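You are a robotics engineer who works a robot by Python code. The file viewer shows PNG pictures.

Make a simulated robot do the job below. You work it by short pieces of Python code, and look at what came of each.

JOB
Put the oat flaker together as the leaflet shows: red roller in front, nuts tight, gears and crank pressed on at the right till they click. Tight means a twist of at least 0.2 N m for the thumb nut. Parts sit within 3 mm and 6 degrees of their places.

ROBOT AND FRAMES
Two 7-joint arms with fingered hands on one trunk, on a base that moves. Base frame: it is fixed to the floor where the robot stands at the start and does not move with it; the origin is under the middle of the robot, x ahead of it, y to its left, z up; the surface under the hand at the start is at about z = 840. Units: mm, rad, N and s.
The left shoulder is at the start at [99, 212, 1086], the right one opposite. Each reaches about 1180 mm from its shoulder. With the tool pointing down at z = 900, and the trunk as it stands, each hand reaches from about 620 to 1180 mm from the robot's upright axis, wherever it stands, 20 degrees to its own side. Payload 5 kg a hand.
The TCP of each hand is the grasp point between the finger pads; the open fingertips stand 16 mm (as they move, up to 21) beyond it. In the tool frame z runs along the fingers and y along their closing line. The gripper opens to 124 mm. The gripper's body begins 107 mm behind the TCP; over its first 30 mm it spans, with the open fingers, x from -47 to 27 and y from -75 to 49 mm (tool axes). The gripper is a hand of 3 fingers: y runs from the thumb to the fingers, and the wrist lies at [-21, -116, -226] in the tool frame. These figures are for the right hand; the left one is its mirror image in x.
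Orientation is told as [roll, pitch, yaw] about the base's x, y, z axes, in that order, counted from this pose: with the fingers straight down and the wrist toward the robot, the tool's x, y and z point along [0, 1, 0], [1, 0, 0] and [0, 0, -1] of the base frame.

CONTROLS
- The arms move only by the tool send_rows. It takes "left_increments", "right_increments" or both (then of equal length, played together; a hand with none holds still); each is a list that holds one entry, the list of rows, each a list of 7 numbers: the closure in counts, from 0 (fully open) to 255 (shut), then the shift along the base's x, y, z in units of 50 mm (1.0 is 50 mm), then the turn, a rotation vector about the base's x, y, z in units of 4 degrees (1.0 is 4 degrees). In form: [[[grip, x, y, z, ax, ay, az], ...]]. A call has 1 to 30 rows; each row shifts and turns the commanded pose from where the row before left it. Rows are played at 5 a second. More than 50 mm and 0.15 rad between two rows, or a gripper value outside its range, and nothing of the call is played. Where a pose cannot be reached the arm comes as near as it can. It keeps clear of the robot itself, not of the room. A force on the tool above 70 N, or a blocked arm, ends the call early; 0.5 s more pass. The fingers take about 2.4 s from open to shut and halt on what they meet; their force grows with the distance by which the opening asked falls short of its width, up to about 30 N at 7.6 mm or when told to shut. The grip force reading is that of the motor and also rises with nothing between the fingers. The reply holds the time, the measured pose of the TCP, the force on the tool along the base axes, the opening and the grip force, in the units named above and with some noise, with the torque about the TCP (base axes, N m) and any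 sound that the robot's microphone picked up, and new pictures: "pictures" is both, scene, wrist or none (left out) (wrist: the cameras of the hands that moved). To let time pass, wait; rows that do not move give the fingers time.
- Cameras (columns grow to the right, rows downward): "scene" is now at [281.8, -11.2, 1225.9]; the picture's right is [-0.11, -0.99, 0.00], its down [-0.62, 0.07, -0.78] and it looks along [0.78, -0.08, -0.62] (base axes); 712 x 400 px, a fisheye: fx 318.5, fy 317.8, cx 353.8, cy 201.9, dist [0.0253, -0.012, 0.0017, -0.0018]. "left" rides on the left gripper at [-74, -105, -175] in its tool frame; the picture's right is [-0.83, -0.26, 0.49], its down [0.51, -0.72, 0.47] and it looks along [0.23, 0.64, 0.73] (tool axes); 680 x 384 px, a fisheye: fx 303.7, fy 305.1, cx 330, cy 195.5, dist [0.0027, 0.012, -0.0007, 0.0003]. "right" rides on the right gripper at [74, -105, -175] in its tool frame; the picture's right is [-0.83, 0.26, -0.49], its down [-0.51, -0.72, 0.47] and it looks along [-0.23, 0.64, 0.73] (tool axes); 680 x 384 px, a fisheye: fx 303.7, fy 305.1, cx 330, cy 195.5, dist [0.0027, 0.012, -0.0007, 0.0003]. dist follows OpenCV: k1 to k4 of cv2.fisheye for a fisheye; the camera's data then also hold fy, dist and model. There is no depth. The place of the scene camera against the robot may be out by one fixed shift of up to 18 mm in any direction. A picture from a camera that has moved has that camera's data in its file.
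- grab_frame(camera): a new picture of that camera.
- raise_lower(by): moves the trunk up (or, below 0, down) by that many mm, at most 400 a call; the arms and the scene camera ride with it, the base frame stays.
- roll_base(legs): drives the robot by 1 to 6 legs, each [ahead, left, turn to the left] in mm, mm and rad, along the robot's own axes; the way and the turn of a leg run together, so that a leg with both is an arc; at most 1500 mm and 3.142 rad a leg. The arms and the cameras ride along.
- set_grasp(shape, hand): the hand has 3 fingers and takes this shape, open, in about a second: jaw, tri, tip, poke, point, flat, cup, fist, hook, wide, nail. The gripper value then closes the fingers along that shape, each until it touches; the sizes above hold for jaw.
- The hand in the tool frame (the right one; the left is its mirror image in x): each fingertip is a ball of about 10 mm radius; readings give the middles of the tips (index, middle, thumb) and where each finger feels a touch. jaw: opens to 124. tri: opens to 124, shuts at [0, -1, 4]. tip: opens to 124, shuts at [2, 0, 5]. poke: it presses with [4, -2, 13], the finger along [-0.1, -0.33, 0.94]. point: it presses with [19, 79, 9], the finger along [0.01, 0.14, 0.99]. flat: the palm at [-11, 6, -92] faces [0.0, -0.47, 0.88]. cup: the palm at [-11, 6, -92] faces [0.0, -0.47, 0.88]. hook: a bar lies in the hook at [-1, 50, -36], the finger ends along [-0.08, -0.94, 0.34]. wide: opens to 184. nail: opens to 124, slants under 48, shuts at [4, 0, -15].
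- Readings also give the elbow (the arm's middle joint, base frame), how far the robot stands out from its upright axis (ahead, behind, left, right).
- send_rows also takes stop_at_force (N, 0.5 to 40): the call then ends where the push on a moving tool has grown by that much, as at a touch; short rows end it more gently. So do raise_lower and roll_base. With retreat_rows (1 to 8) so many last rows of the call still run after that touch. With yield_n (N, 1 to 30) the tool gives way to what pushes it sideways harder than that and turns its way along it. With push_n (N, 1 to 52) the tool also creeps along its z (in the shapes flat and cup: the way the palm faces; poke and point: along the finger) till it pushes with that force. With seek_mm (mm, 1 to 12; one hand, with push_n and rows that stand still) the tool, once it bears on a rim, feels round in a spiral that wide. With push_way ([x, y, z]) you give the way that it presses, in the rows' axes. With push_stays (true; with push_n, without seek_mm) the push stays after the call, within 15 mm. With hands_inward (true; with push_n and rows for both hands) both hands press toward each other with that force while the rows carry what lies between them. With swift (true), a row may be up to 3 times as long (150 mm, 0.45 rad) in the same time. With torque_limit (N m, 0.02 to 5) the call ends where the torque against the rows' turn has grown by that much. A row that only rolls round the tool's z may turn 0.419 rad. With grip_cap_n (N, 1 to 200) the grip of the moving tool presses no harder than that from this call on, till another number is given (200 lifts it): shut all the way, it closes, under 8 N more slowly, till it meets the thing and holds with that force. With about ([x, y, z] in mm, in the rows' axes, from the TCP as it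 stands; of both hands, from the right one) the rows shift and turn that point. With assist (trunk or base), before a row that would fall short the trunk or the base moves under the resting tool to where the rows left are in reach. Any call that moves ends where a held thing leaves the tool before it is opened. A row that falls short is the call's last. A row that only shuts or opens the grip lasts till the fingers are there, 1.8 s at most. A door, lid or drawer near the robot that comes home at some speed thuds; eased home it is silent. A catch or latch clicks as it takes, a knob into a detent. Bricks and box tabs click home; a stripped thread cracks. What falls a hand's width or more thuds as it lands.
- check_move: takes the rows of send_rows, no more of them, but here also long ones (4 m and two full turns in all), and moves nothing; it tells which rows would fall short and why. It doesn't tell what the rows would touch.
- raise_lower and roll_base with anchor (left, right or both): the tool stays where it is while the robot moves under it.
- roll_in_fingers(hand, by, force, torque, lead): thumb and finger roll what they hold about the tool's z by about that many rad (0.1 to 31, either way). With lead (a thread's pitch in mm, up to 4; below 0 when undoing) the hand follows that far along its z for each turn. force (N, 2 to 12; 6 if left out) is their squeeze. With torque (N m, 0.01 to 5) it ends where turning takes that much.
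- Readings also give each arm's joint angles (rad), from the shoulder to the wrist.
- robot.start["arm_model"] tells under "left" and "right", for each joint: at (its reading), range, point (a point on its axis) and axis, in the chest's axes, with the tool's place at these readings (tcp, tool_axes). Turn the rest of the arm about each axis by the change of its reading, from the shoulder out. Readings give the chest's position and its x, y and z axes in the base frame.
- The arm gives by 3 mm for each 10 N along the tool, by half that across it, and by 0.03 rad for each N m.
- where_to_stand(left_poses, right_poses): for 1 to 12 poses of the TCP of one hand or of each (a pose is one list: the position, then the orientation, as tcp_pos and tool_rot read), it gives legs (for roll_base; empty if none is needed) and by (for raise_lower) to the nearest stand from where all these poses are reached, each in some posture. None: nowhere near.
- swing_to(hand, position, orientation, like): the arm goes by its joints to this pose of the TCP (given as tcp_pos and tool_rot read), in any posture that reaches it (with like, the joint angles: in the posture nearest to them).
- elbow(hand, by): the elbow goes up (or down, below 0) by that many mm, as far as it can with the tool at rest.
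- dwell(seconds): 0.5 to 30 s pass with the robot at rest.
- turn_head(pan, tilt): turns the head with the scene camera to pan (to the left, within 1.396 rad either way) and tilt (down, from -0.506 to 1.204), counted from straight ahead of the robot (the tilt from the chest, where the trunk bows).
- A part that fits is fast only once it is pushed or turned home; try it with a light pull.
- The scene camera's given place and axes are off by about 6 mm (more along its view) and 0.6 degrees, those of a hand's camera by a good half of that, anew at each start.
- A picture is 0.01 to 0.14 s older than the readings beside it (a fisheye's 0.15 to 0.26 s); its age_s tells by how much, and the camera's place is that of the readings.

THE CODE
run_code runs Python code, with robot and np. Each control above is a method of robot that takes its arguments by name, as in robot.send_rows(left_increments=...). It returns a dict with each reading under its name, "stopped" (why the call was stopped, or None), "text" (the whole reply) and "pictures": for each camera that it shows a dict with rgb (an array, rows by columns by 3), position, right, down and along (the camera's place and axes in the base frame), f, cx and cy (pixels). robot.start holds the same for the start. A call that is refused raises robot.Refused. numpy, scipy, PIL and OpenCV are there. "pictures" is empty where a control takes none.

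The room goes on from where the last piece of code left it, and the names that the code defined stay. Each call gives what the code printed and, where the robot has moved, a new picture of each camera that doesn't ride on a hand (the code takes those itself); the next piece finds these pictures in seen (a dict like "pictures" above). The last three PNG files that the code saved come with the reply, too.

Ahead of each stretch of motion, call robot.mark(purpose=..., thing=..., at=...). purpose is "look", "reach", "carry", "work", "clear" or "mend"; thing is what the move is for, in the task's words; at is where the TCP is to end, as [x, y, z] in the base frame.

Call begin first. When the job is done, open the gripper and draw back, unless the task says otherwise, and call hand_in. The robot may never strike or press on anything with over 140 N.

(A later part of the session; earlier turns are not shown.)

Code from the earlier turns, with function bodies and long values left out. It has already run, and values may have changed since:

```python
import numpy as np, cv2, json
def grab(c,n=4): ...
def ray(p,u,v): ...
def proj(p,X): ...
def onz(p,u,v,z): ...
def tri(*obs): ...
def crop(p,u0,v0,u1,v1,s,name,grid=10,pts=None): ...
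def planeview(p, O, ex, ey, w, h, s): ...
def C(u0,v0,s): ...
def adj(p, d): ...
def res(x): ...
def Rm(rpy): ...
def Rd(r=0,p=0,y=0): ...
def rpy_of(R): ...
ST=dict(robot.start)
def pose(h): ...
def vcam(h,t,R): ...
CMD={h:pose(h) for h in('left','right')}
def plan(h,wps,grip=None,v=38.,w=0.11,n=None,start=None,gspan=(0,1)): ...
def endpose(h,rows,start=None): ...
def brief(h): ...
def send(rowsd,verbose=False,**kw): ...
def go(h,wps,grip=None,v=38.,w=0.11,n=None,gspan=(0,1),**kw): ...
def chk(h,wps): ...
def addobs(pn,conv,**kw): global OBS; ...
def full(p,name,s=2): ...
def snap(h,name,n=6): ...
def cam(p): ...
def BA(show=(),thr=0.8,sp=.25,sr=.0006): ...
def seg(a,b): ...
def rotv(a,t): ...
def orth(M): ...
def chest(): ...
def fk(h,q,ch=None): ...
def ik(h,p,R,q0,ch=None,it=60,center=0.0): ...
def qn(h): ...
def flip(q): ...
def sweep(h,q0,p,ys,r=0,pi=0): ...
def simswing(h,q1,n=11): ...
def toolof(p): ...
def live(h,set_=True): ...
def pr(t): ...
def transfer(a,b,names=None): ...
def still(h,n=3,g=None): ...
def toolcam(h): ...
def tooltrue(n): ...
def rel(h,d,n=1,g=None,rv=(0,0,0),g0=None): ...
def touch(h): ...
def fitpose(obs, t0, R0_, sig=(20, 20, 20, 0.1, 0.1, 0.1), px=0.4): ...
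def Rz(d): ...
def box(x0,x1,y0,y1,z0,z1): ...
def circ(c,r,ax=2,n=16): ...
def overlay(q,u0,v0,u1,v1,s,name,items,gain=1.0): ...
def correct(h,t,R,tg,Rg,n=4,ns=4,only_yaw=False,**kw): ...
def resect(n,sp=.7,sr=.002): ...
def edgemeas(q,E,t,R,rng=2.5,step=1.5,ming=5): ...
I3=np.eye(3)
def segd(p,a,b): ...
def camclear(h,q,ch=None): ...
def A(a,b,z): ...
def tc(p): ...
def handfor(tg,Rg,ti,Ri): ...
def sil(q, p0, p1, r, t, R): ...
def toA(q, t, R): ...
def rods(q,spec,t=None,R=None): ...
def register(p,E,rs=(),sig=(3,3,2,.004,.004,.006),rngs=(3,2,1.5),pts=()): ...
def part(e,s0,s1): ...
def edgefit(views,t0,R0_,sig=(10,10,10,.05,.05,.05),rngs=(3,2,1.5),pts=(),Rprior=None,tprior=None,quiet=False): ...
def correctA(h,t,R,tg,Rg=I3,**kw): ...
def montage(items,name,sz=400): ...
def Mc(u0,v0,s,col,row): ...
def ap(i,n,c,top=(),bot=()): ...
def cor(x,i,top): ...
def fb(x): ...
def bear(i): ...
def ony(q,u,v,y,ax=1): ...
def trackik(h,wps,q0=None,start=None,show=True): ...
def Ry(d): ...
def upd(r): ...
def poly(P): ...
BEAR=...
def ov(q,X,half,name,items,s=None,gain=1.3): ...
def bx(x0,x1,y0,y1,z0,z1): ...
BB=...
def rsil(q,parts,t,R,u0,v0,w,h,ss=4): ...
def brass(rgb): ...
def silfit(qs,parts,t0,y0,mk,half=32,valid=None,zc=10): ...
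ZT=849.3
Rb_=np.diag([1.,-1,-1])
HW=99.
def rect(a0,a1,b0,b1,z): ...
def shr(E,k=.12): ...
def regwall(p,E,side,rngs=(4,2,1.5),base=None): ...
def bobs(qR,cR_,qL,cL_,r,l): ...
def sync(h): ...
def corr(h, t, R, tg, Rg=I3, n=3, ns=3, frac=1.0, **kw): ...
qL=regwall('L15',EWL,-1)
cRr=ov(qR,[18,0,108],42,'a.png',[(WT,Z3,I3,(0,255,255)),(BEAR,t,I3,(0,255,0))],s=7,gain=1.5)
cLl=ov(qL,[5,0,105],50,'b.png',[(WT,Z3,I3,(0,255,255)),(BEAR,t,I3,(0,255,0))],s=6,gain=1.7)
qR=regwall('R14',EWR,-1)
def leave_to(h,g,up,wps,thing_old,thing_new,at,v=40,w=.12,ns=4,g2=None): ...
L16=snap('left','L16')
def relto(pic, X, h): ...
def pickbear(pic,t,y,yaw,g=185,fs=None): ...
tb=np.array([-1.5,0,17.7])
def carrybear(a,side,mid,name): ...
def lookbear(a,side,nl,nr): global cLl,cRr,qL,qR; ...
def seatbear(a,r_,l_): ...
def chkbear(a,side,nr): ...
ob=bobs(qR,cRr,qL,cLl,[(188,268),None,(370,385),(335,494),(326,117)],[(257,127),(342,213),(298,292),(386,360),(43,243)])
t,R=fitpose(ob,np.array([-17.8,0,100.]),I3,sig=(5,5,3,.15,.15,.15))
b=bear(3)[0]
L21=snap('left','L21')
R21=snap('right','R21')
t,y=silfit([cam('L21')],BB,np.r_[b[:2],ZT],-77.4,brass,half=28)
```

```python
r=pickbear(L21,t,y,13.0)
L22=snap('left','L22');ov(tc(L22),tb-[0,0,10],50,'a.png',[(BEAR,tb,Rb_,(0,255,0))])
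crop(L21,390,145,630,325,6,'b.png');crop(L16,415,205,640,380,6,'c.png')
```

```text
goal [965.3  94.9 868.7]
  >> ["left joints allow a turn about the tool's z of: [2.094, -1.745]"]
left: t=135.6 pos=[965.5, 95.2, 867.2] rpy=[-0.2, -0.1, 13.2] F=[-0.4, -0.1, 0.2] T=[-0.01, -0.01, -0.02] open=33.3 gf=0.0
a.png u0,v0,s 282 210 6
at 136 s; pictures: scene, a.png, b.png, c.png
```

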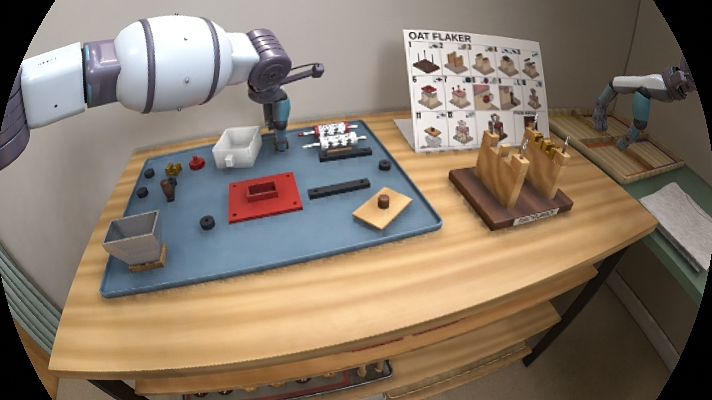

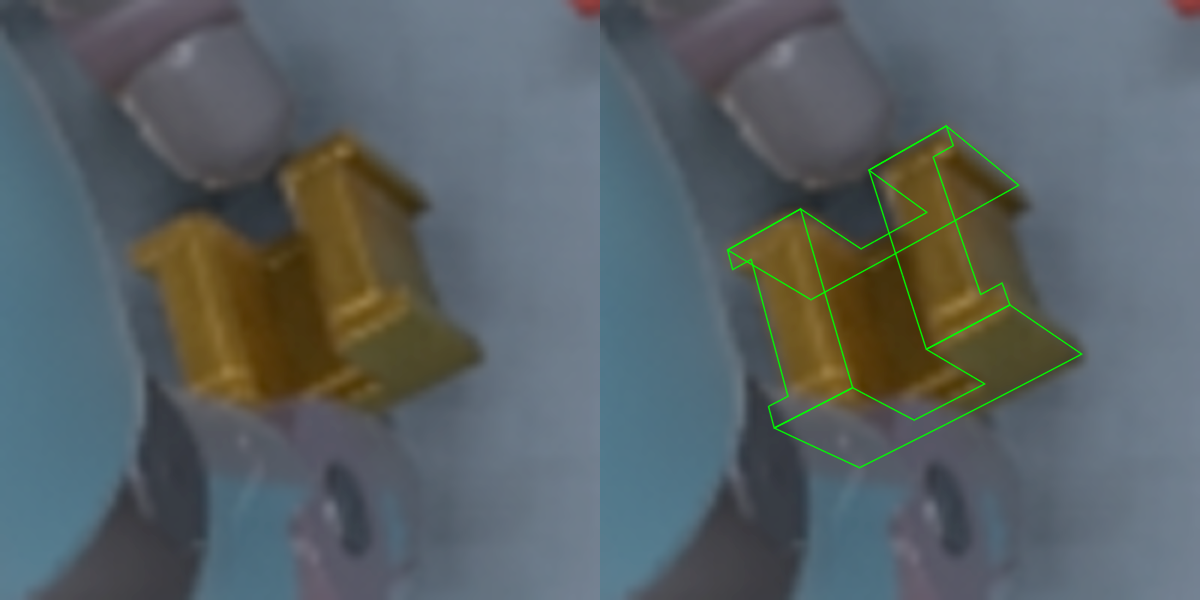

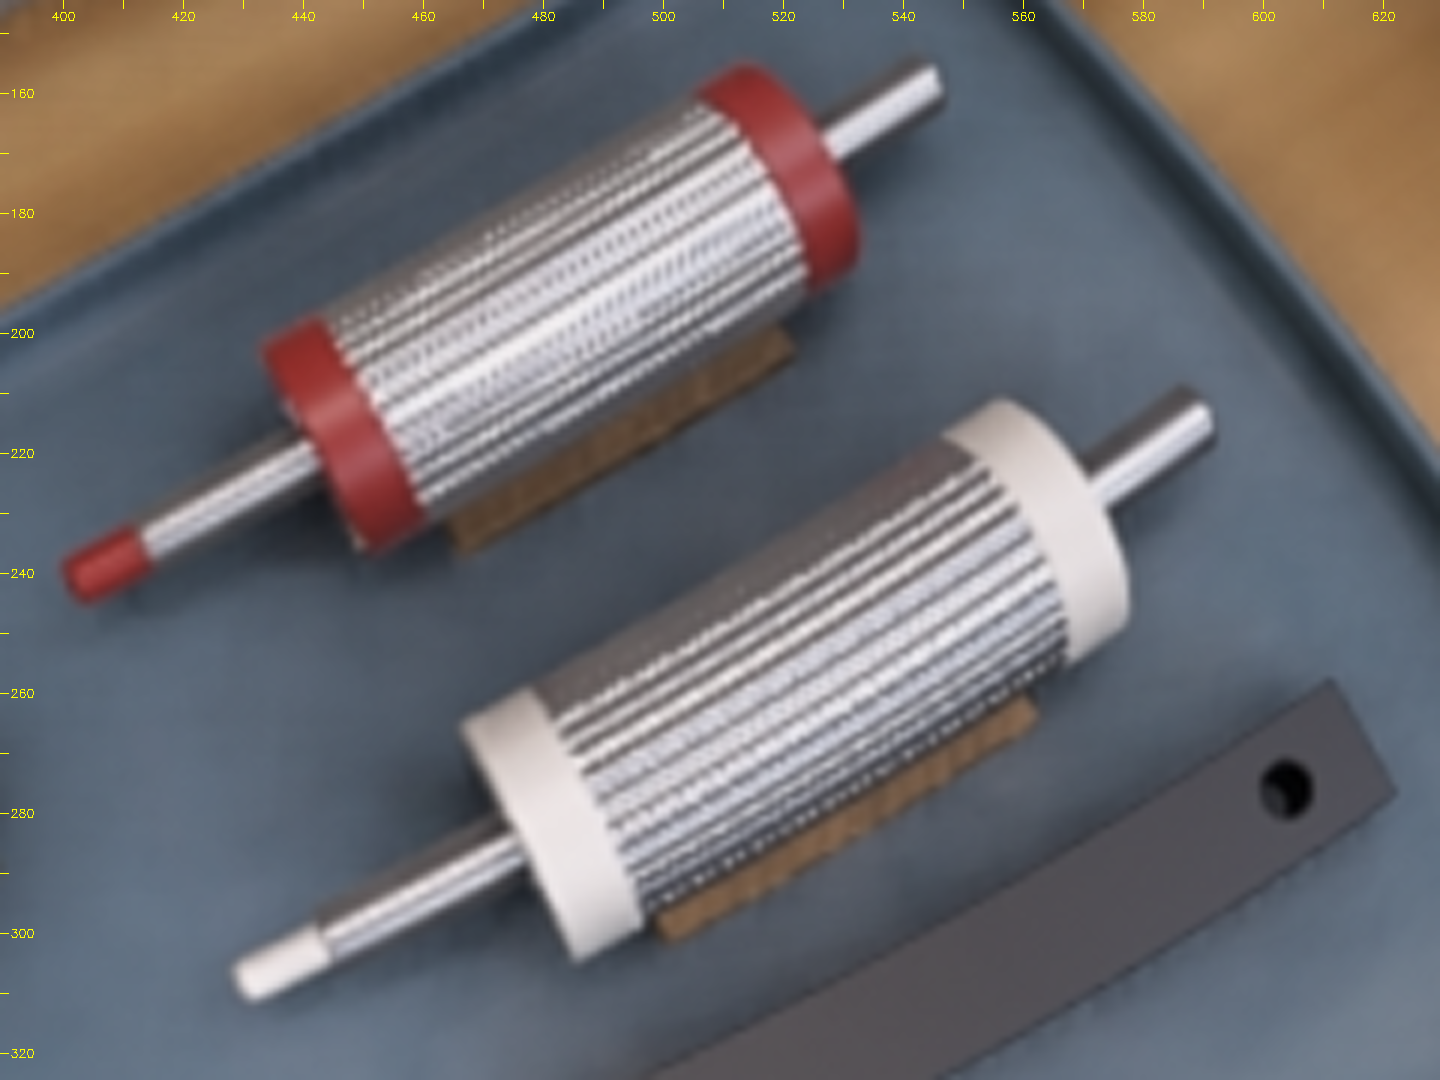

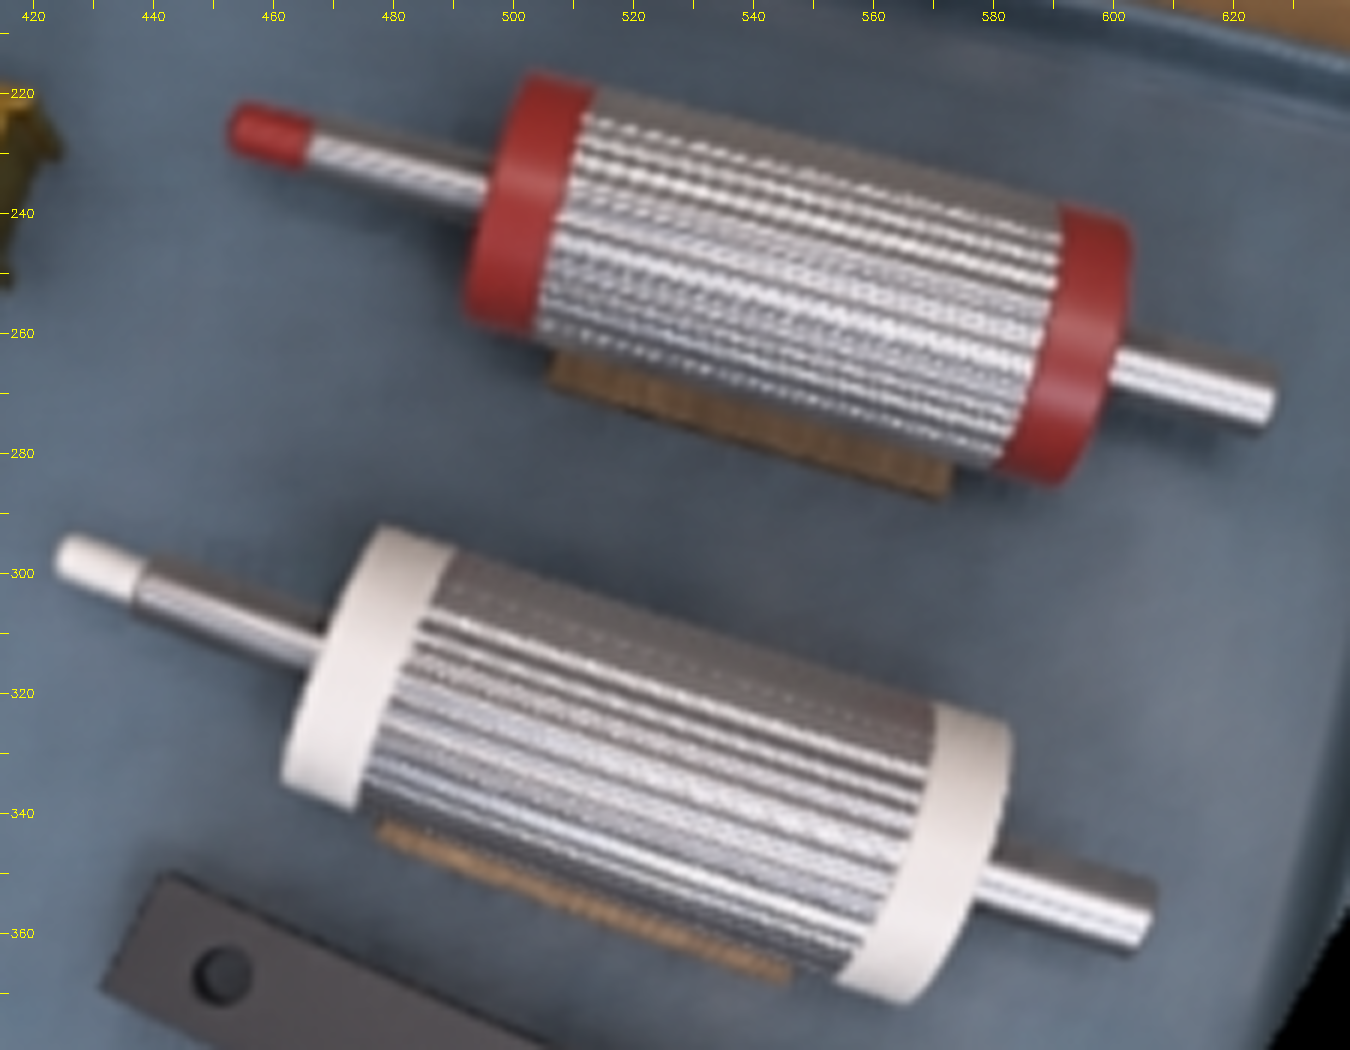

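```python
def carrybear(a,side,mid,name,cap=10):
    r=send({'left':still('left',1,255)+still('left',2,255)},grip_cap_n=cap);touch('left')
    if ST['left_opening']<6:print('no grip');return
    Rh=Rd(0,-4,-78);ph=A(a,56*side,HW+4.5)-Rh@np.array([-1.5,-.5,18])
    robot.mark(purpose='carry',thing=name,at=ph.round().tolist());p0=CMD['left'][0]
    r=send({'left':plan('left',[(p0+[0,0,60],None)]+mid+[(ph+[0,8,30],Rh),(ph,Rh)],v=40,w=.12)+still('left',4)});touch('left')
carrybear(17.8,1,[([870,-80,1005],Rd(0,0,-25)),([755,-255,1035],Rd(0,-3,-68))],'bearing into the left wall, back slot')
lookbear(17.8,1,'L23','R22')
```

```text
>> ["left joints allow a turn about the tool's z of: [2.094, -1.745]"]
left: t=137.5 pos=[965.6, 95.2, 867.3] rpy=[-0.2, -0.1, 13.2] F=[0.8, 0.5, -0.7] T=[0.02, -0.04, -0.03] open=16.2 gf=4.1
left {'left_fingertips': [[-3.0, 17.1, 5.9], [13.0, -3.3, -66.9], [0.0, -21.1, 3.4]], 'left_touch': [[-2.0, 11.6, 6.7], None, [0.5, -13.8, 3.6]]}
DEV left [-2.  -3.2 -0.9] 0.004
  >> ["left joints allow a turn about the tool's z of: [1.396, -2.618]"]
left: t=142.0 pos=[737.3, -326.2, 986.2] rpy=[-0.1, -4.2, -78.0] F=[0.6, 0.3, 0.4] T=[-0.01, 0.01, 0.0] open=14.1 gf=10.1
left {'left_fingertips': [[-3.2, 12.7, 5.3], [13.1, -3.2, -71.2], [-1.3, -18.6, 3.3]], 'left_touch': [[-2.0, 14.0, 5.3], None, [-1.2, -11.1, 3.0]]}
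efit t [ 719.4 -327.3  867.5] eul [-0.15  0.04  8.23] sd [0.46 0.73 1.02] [0.19 0.17 0.28] n 158 med 0.11
efit t [ 719.5 -327.6  868.7] eul [ 0.36 -0.08  8.04] sd [0.29 0.37 0.83] [0.15 0.18 0.28] n 184 med 0.17
a.png u0,v0,s 58 40 7
b.png u0,v0,s 295 208 6
at 142 s; pictures: scene, a.png, b.png
```

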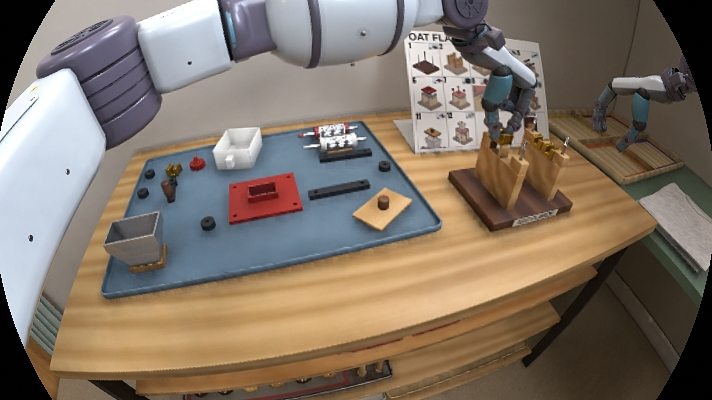

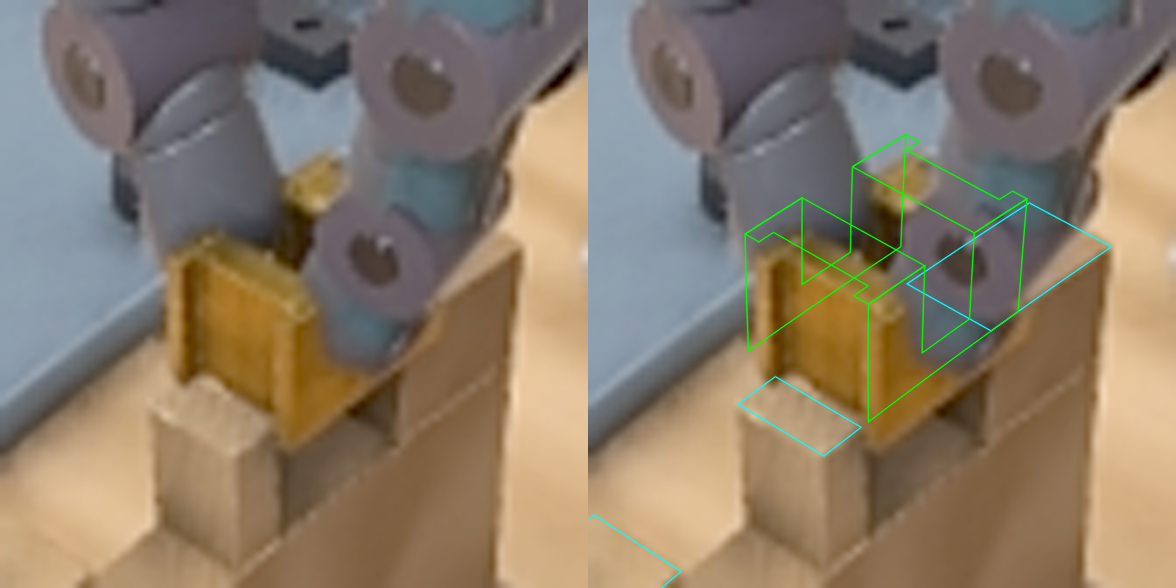

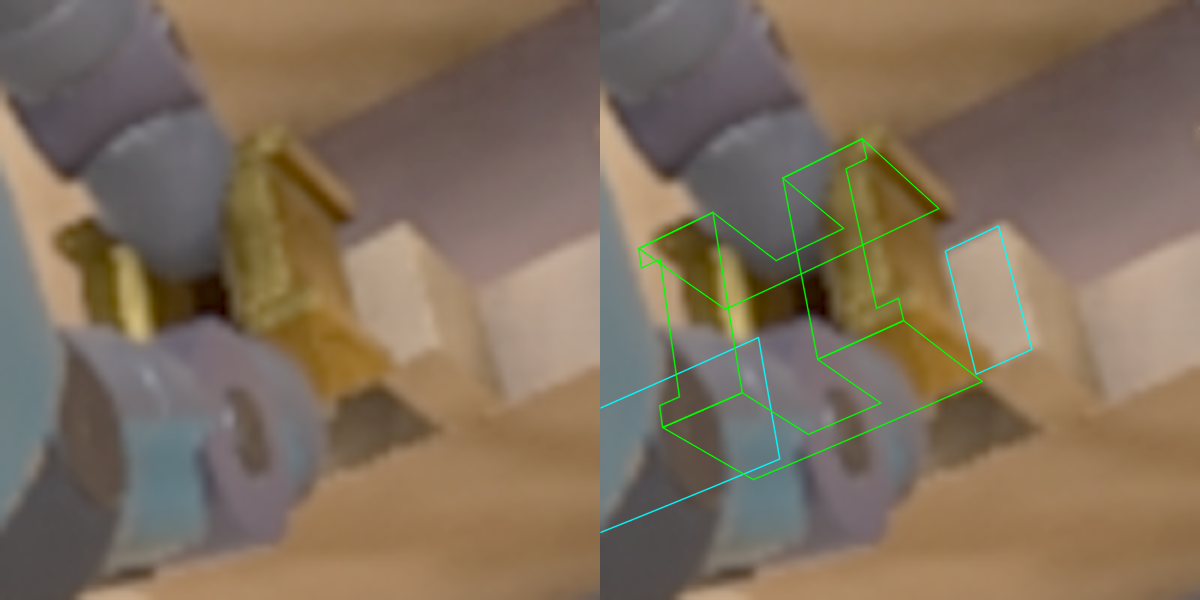

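```python
seatbear(17.8,[(166,255),(170,376),(295,321),(290,447),(331,150)],[(279,122),(357,209),(312,308),(393,368),(53,234)])
chkbear(17.8,1,'R23')
```

```text
fit t [17.1 -2.4 99.7] eul [ 1.3  -0.25 -0.71] sd [0.2 0.3 0.2] [0.87 0.68 0.47] res [0.1, 0.2, -0.2, -0.7, -0.9, 1.6, -0.4, -0.0, -0.3, 0.8, -0.5, 1.0, -1.1, -1.4, 0.1, -0.5, -0.5, 0.3, 0.1, -0.0]
move [0.3 2.8 0.3] [-1.13  0.06  0.6 ]
DEV left [-2.7 -1.3 -2.2] 0.008
  >> ["left joints allow a turn about the tool's z of: [1.571, -2.618]"]
left: t=142.9 pos=[736.9, -321.5, 985.2] rpy=[-0.5, -5.4, -77.2] F=[-0.7, -0.4, 1.0] T=[0.0, -0.01, 0.04] open=14.0 gf=10.4
  >> ["left joints allow a turn about the tool's z of: [1.571, -2.618]", "stopped in row 5 (left hand): the force on the tool changed by as much as was asked; the commanded pose now lies on the row's line, as far along as the tool got"]
STOPPED stopped in row 5 (left hand): the force on the tool changed by as much as was asked; the commanded pose now lies on the row's line, as far along as the tool got
left: t=144.3 pos=[738.4, -320.9, 984.1] rpy=[-0.5, -5.4, -77.2] F=[-0.2, 0.5, -0.7] T=[0.01, 0.02, -0.04] open=13.5 gf=10.1
went 1.1
efit t [ 719.2 -326.8  867.7] eul [-0.22  0.04  8.38] sd [0.47 0.73 1.03] [0.19 0.17 0.28] n 155 med 0.13
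a.png u0,v0,s 57 50 7
at 144 s; pictures: scene, a.png
```

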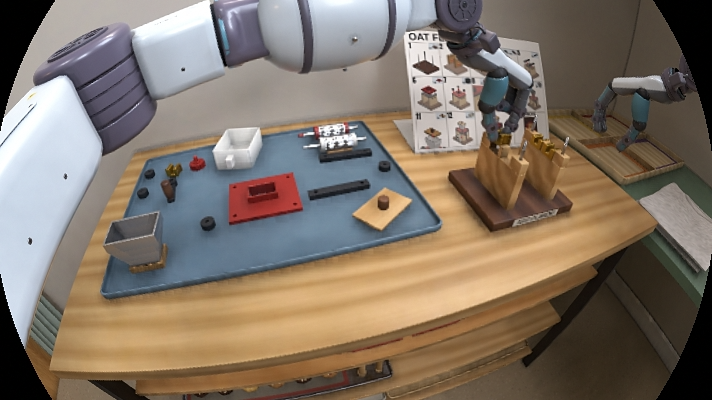

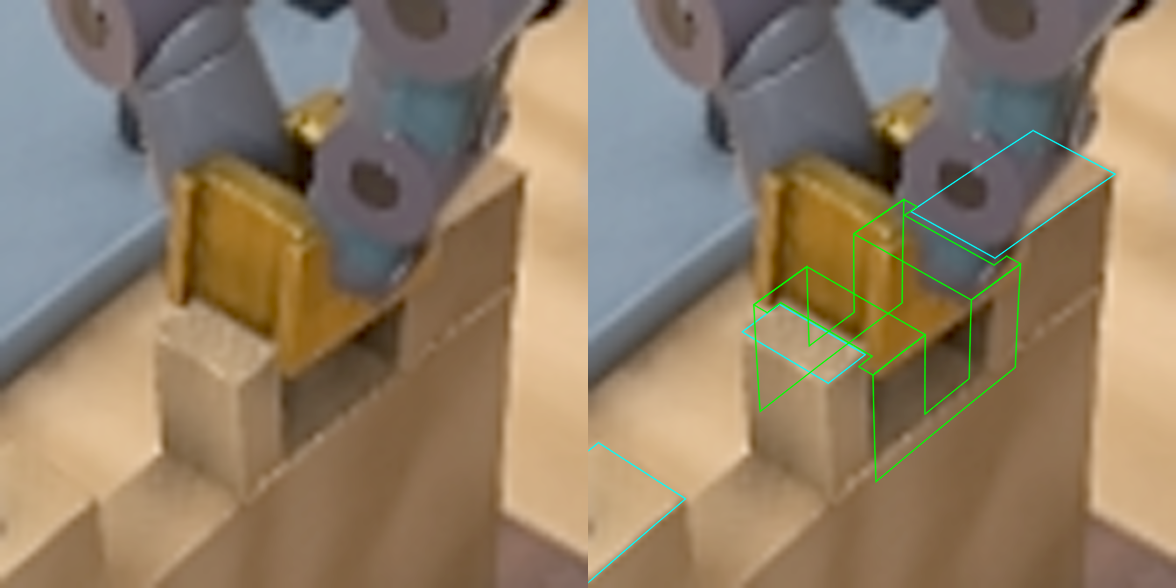

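```python
r=upd(robot.dwell(seconds=0.5));touch('left');print(ST['left_mean force'])
lookbear(17.8,1,'L24','R24')
```

```text
left {'left_fingertips': [[-2.9, 14.6, 5.5], [13.1, -3.2, -71.2], [-0.9, -17.0, 2.7]], 'left_touch': [[-1.1, 13.8, 7.1], None, [0.2, -10.1, 4.5]]}
[0.24, -0.46, -1.04]
efit t [ 719.8 -326.8  867.6] eul [-0.27  0.02  8.59] sd [0.47 0.74 1.02] [0.19 0.17 0.28] n 157 med 0.14
efit t [ 720.9 -326.9  868.7] eul [ 0.22 -0.05  8.08] sd [0.29 0.36 0.76] [0.14 0.18 0.27] n 191 med 0.15
a.png u0,v0,s 58 39 7
b.png u0,v0,s 296 202 6
at 145 s; pictures: scene, a.png, b.png
```

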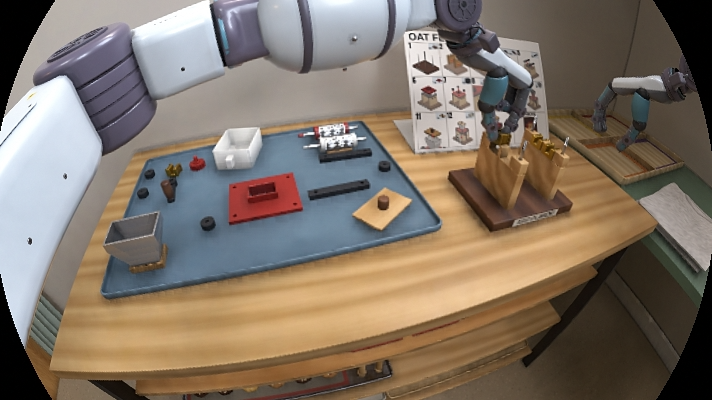

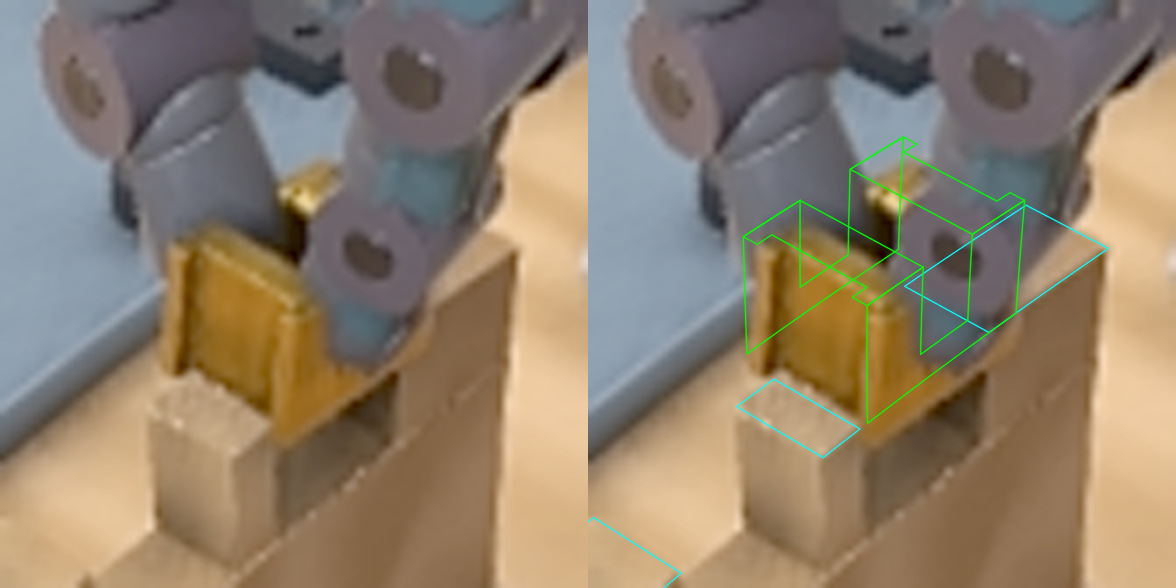

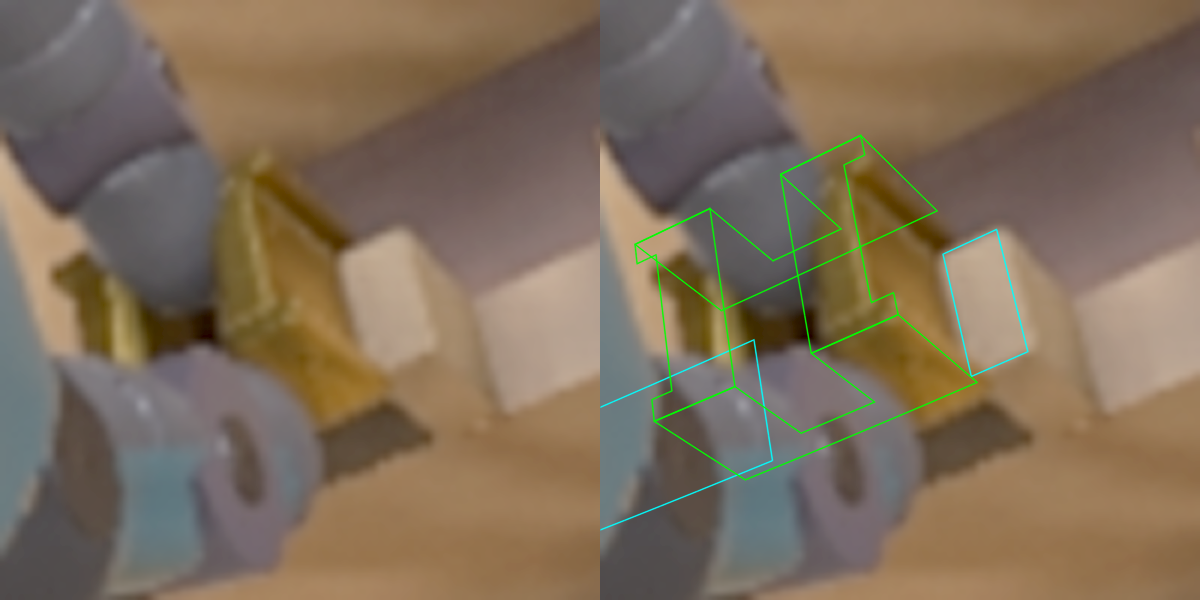

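```python
ob=bobs(qR,cRr,qL,cLl,[(169,246),(162,370),(291,322),(281,448),(326,160)],[(267,148),(349,242),(291,316),(392,380),(51,273)]);t,R=fitpose(ob,np.array([17.8,0,100.]),I3,sig=(5,5,3,.15,.15,.15))
```

```text
fit t [17.7  0.6 97.8] eul [4.6  4.59 1.79] sd [0.3 0.3 0.2] [0.8  0.71 0.48] res [0.0, 0.4, -0.6, -0.6, 0.7, 0.8, -0.1, -0.5, -0.6, 0.3, -0.9, 0.3, 0.1, -2.5, 0.6, -0.0, -0.9, 1.3, 0.4, -0.4]
at 145 s; pictures: none, as the robot has not moved
```

```python
r=corr('left',t,R,[17.8,0,99.],n=3,ns=1,frac=.9);z0=ST['left_tcp_pos'][2]
r=send({'left':rel('left',[0,0,-6],3)+rel('left',[0,0,-19],6)},stop_at_force=4);print('went',round(z0-ST['left_tcp_pos'][2],1))
chkbear(17.8,1,'R25')
```

```text
move [-1.3  0.5  1.1] [-3.42 -4.74 -1.44]
  >> ["left joints allow a turn about the tool's z of: [1.92, -2.967]"]
left: t=145.8 pos=[738.8, -320.5, 984.3] rpy=[3.3, -9.2, -79.0] F=[-0.1, 0.3, -0.5] T=[0.04, -0.02, -0.02] open=13.5 gf=9.8
  >> ["left joints allow a turn about the tool's z of: [1.92, -3.142]", "stopped in row 9 (left hand): the force on the tool changed by as much as was asked; the commanded pose now lies on the row's line, as far along as the tool got"]
STOPPED stopped in row 9 (left hand): the force on the tool changed by as much as was asked; the commanded pose now lies on the row's line, as far along as the tool got
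left: t=148.3 pos=[737.6, -320.3, 964.5] rpy=[3.3, -9.2, -79.0] F=[0.0, 0.5, 0.0] T=[0.01, 0.01, 0.01] open=13.5 gf=10.2
went 19.8
efit t [ 719.7 -326.2  867. ] eul [-0.12  0.06  8.67] sd [0.48 0.75 1.03] [0.19 0.17 0.28] n 153 med 0.11
a.png u0,v0,s 58 50 7
at 148 s; pictures: scene, a.png
```

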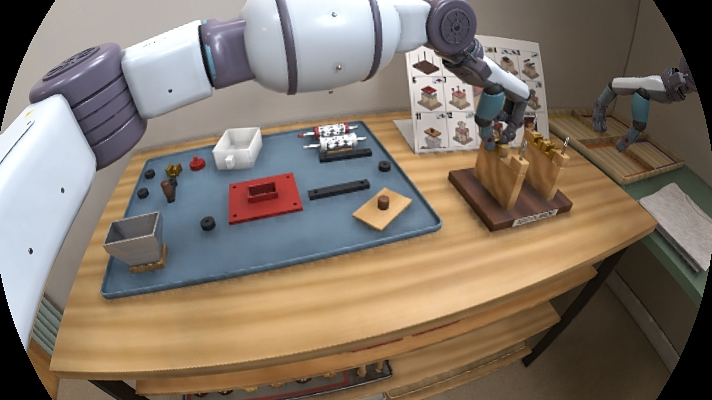

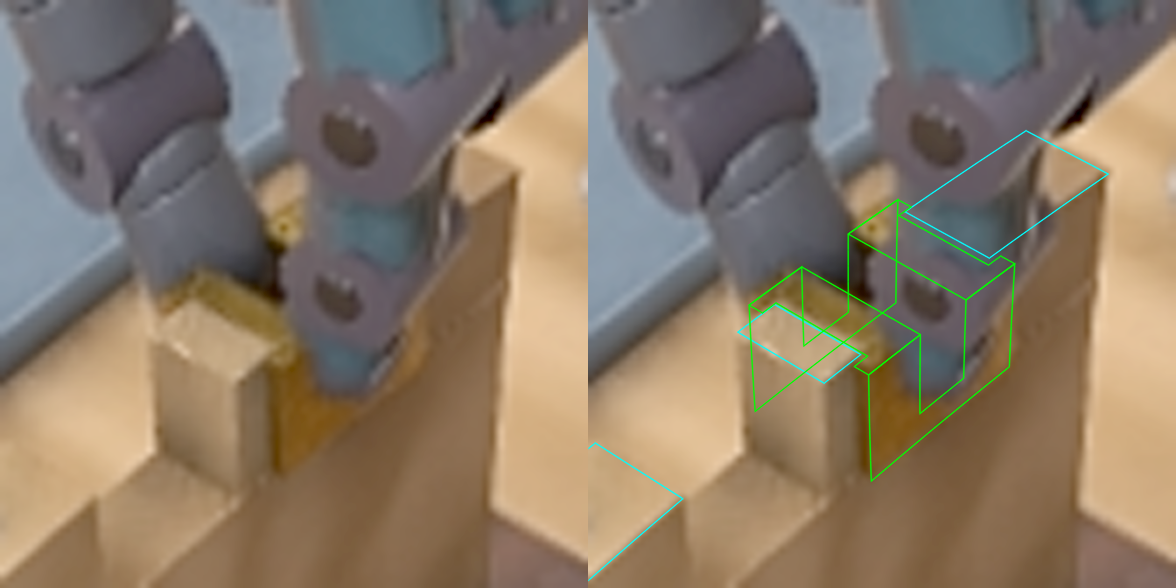

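```python
CMD['left']=sync('left');b=bear(0)[0]
r=leave_to('left',170,64,[([765,-170,1040],Rd(0,0,-60)),([865,240,995],Rd(0,0,-15)),([b[0],b[1],940],Rd(0,0,-5.6))],'bearing','bearing',[b[0],b[1],867])
L25=snap('left','L25');full(L25,'a.png');R26=snap('right','R26');crop(R26,20,40,240,220,5,'b.png')
t,y=silfit([cam('L25')],BB,np.r_[b[:2],ZT],84.4,brass,half=28);ov(cam('L25'),t+[0,0,10],40,'c.png',[(BEAR,t,Rz(y),(0,255,0))])
```

```text
>> ["left joints allow a turn about the tool's z of: [1.92, -3.142]"]
left: t=150.0 pos=[737.2, -320.8, 964.4] rpy=[3.3, -9.2, -79.0] F=[-0.6, -0.1, 0.3] T=[-0.01, 0.01, 0.0] open=41.0 gf=0.1
DEV left [-0.5  1.6 -2.8] 0.009
  >> ["left joints allow a turn about the tool's z of: [2.094, -2.793]"]
left: t=155.6 pos=[891.9, 352.0, 937.2] rpy=[0.2, -0.4, -5.9] F=[-0.3, -0.3, 0.2] T=[0.0, -0.05, 0.02] open=42.2 gf=0.1
silfit [893.7 351.1  83.4] 8.6
c.png u0,v0,s 329 242 7
at 156 s; pictures: scene, a.png, b.png, c.png
```

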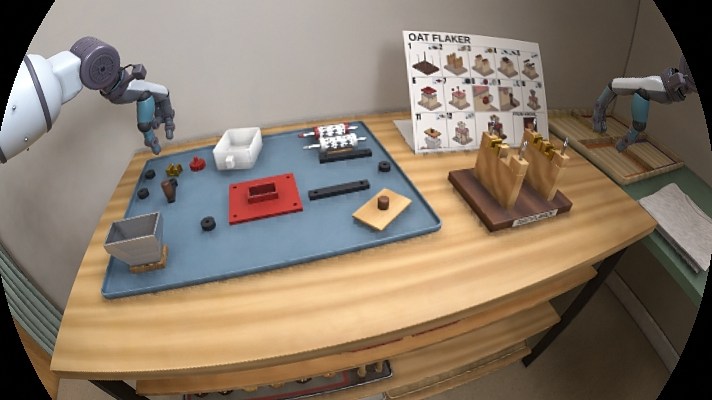

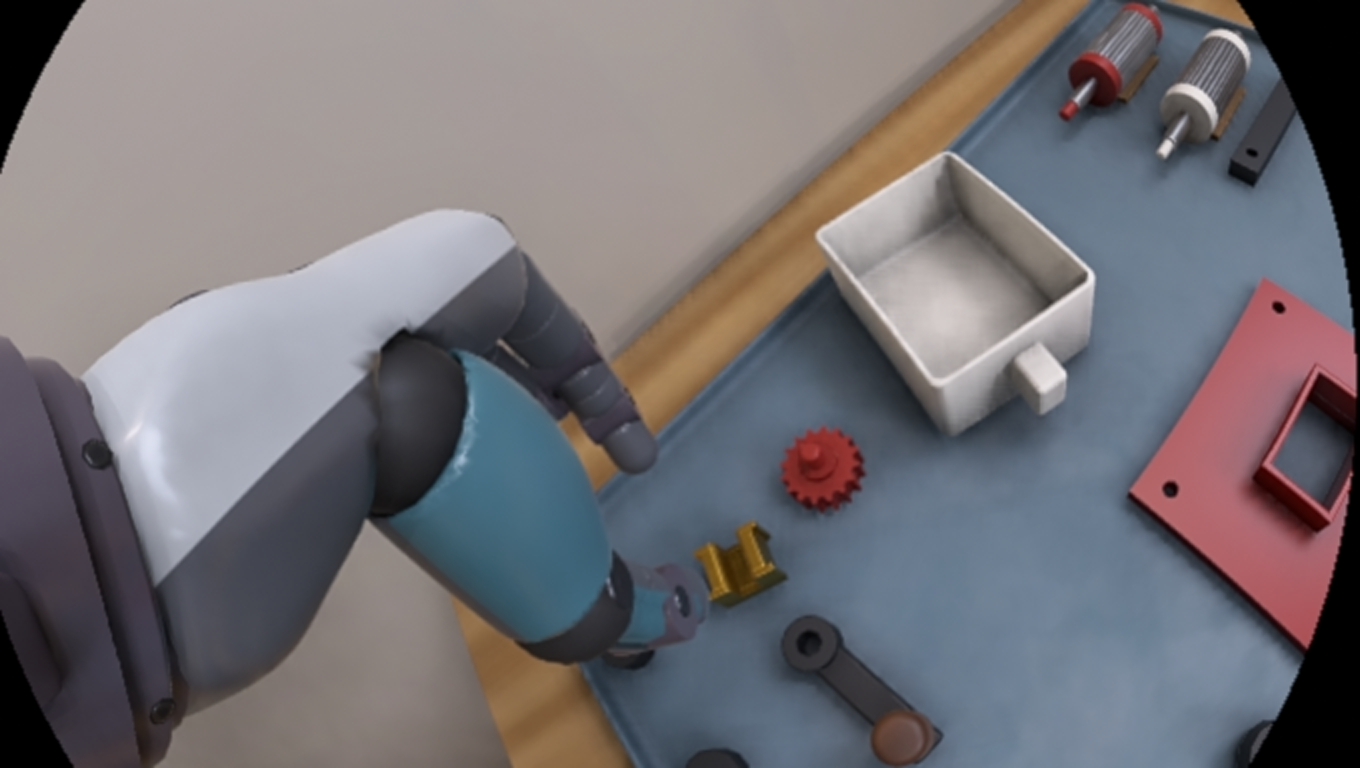

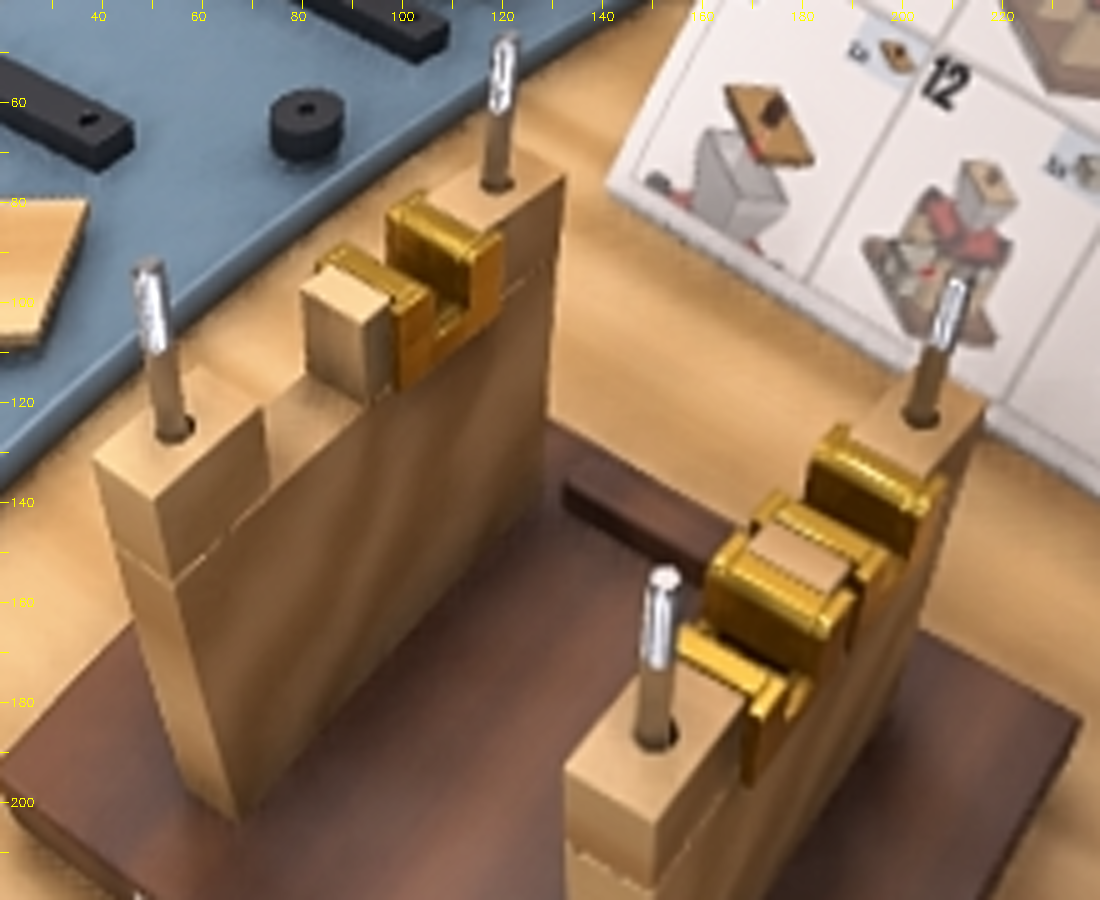

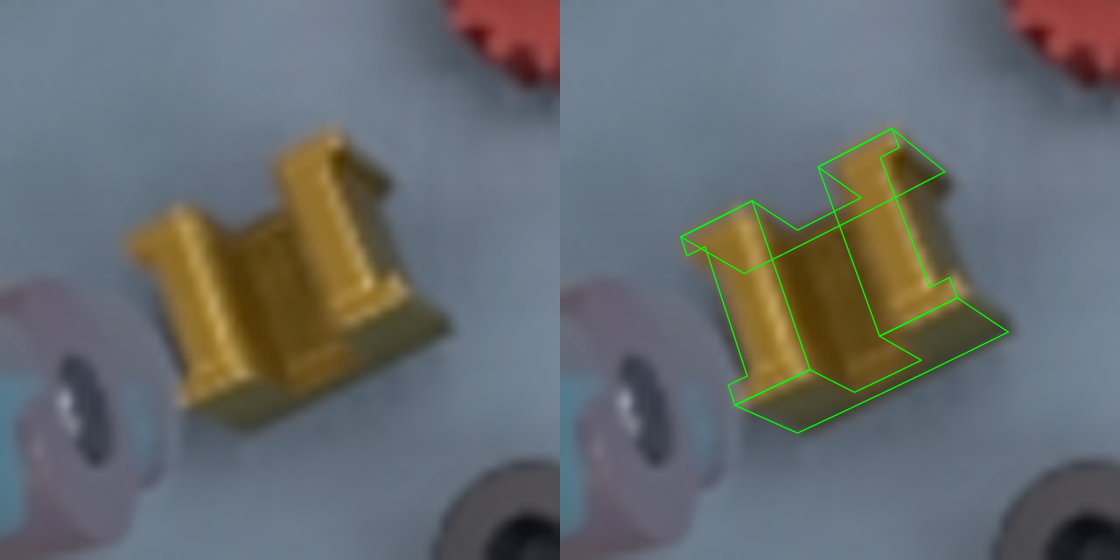

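```python
r=pickbear(L25,t,y,-6.2)
L26=snap('left','L26');ov(tc(L26),tb-[0,0,10],50,'a.png',[(BEAR,tb,Rb_,(0,255,0))]);full(L26,'b.png')
```

```text
goal [894.4 350.8 869.1]
  >> ["left joints allow a turn about the tool's z of: [2.269, -2.967]"]
left: t=157.6 pos=[893.7, 351.0, 867.7] rpy=[0.2, -0.3, -6.4] F=[-0.3, 0.1, 1.0] T=[0.0, 0.03, -0.01] open=33.9 gf=0.0
a.png u0,v0,s 282 210 6
at 158 s; pictures: scene, a.png, b.png
```

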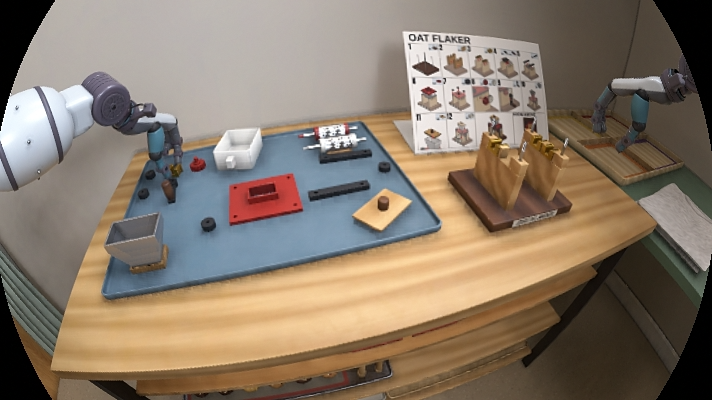

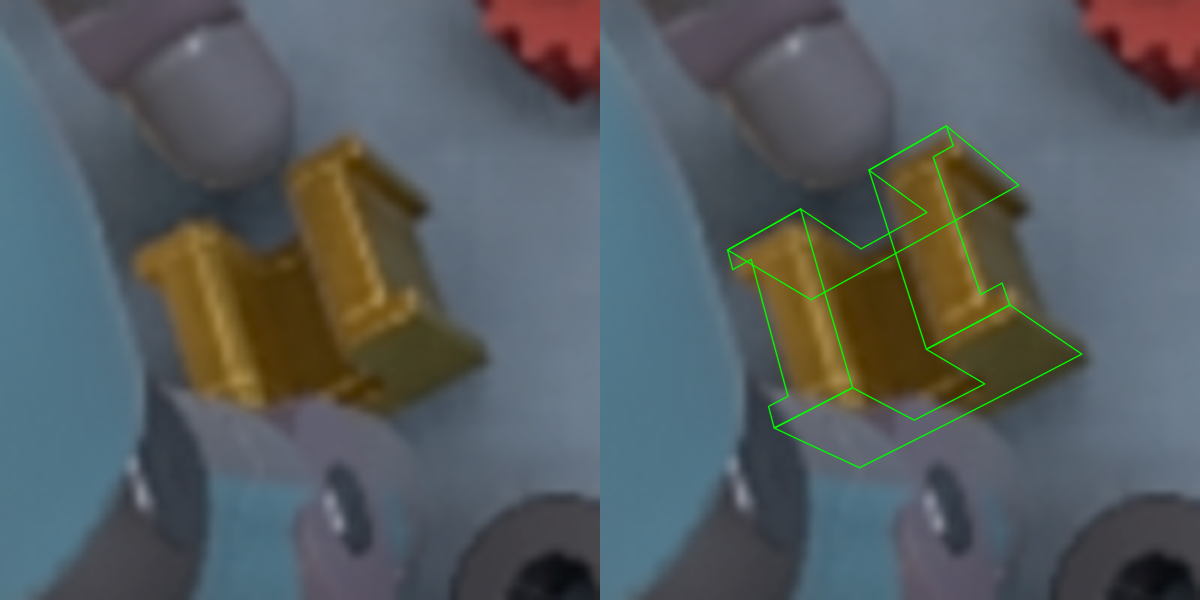

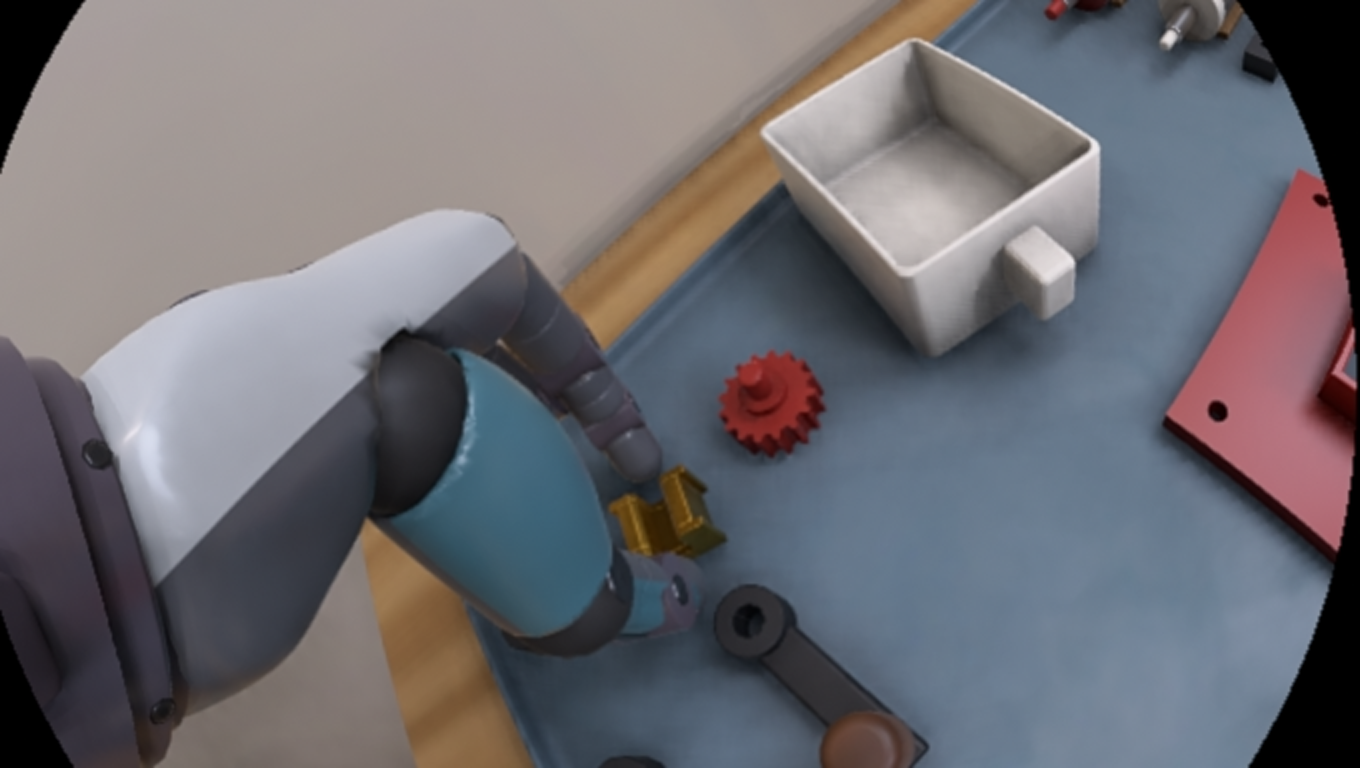

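```python
carrybear(-17.8,1,[([830,140,1005],Rd(0,-1,-28)),([722,-250,1037],Rd(0,-3,-70))],'bearing into the left wall, front slot',cap=13)
lookbear(-17.8,1,'L27','R27')
```

```text
>> ["left joints allow a turn about the tool's z of: [2.269, -2.967]"]
left: t=159.5 pos=[893.9, 351.0, 868.0] rpy=[0.1, -0.4, -6.4] F=[-0.6, 0.9, 1.0] T=[-0.04, 0.01, 0.03] open=16.5 gf=6.3
left {'left_fingertips': [[-3.1, 17.0, 6.3], [11.8, -4.0, -68.4], [0.3, -20.6, 3.8]], 'left_touch': [[-3.6, 11.1, 5.1], None, [-1.0, -13.2, 4.1]]}
DEV left [-0.1 -0.7 -3.4] 0.006
  >> ["left joints allow a turn about the tool's z of: [1.745, -2.793]"]
left: t=165.3 pos=[704.0, -328.9, 983.7] rpy=[0.2, -4.2, -78.2] F=[0.2, -0.3, -1.6] T=[-0.02, -0.03, 0.01] open=18.0 gf=13.3
left {'left_fingertips': [[-2.3, 16.8, 5.1], [12.0, -3.3, -71.6], [-1.8, -19.3, 3.2]], 'left_touch': [[-1.9, 12.7, 5.0], None, [-1.1, -12.3, 3.1]]}
efit t [ 720.5 -327.   867.3] eul [-0.1   0.05  8.41] sd [0.47 0.73 1.  ] [0.19 0.17 0.27] n 159 med 0.1
efit t [ 720.1 -327.7  868.9] eul [0.15 0.03 8.52] sd [0.43 0.5  1.08] [0.17 0.19 0.37] n 146 med 0.16
a.png u0,v0,s 33 58 7
b.png u0,v0,s 295 205 6
at 165 s; pictures: scene, a.png, b.png
```

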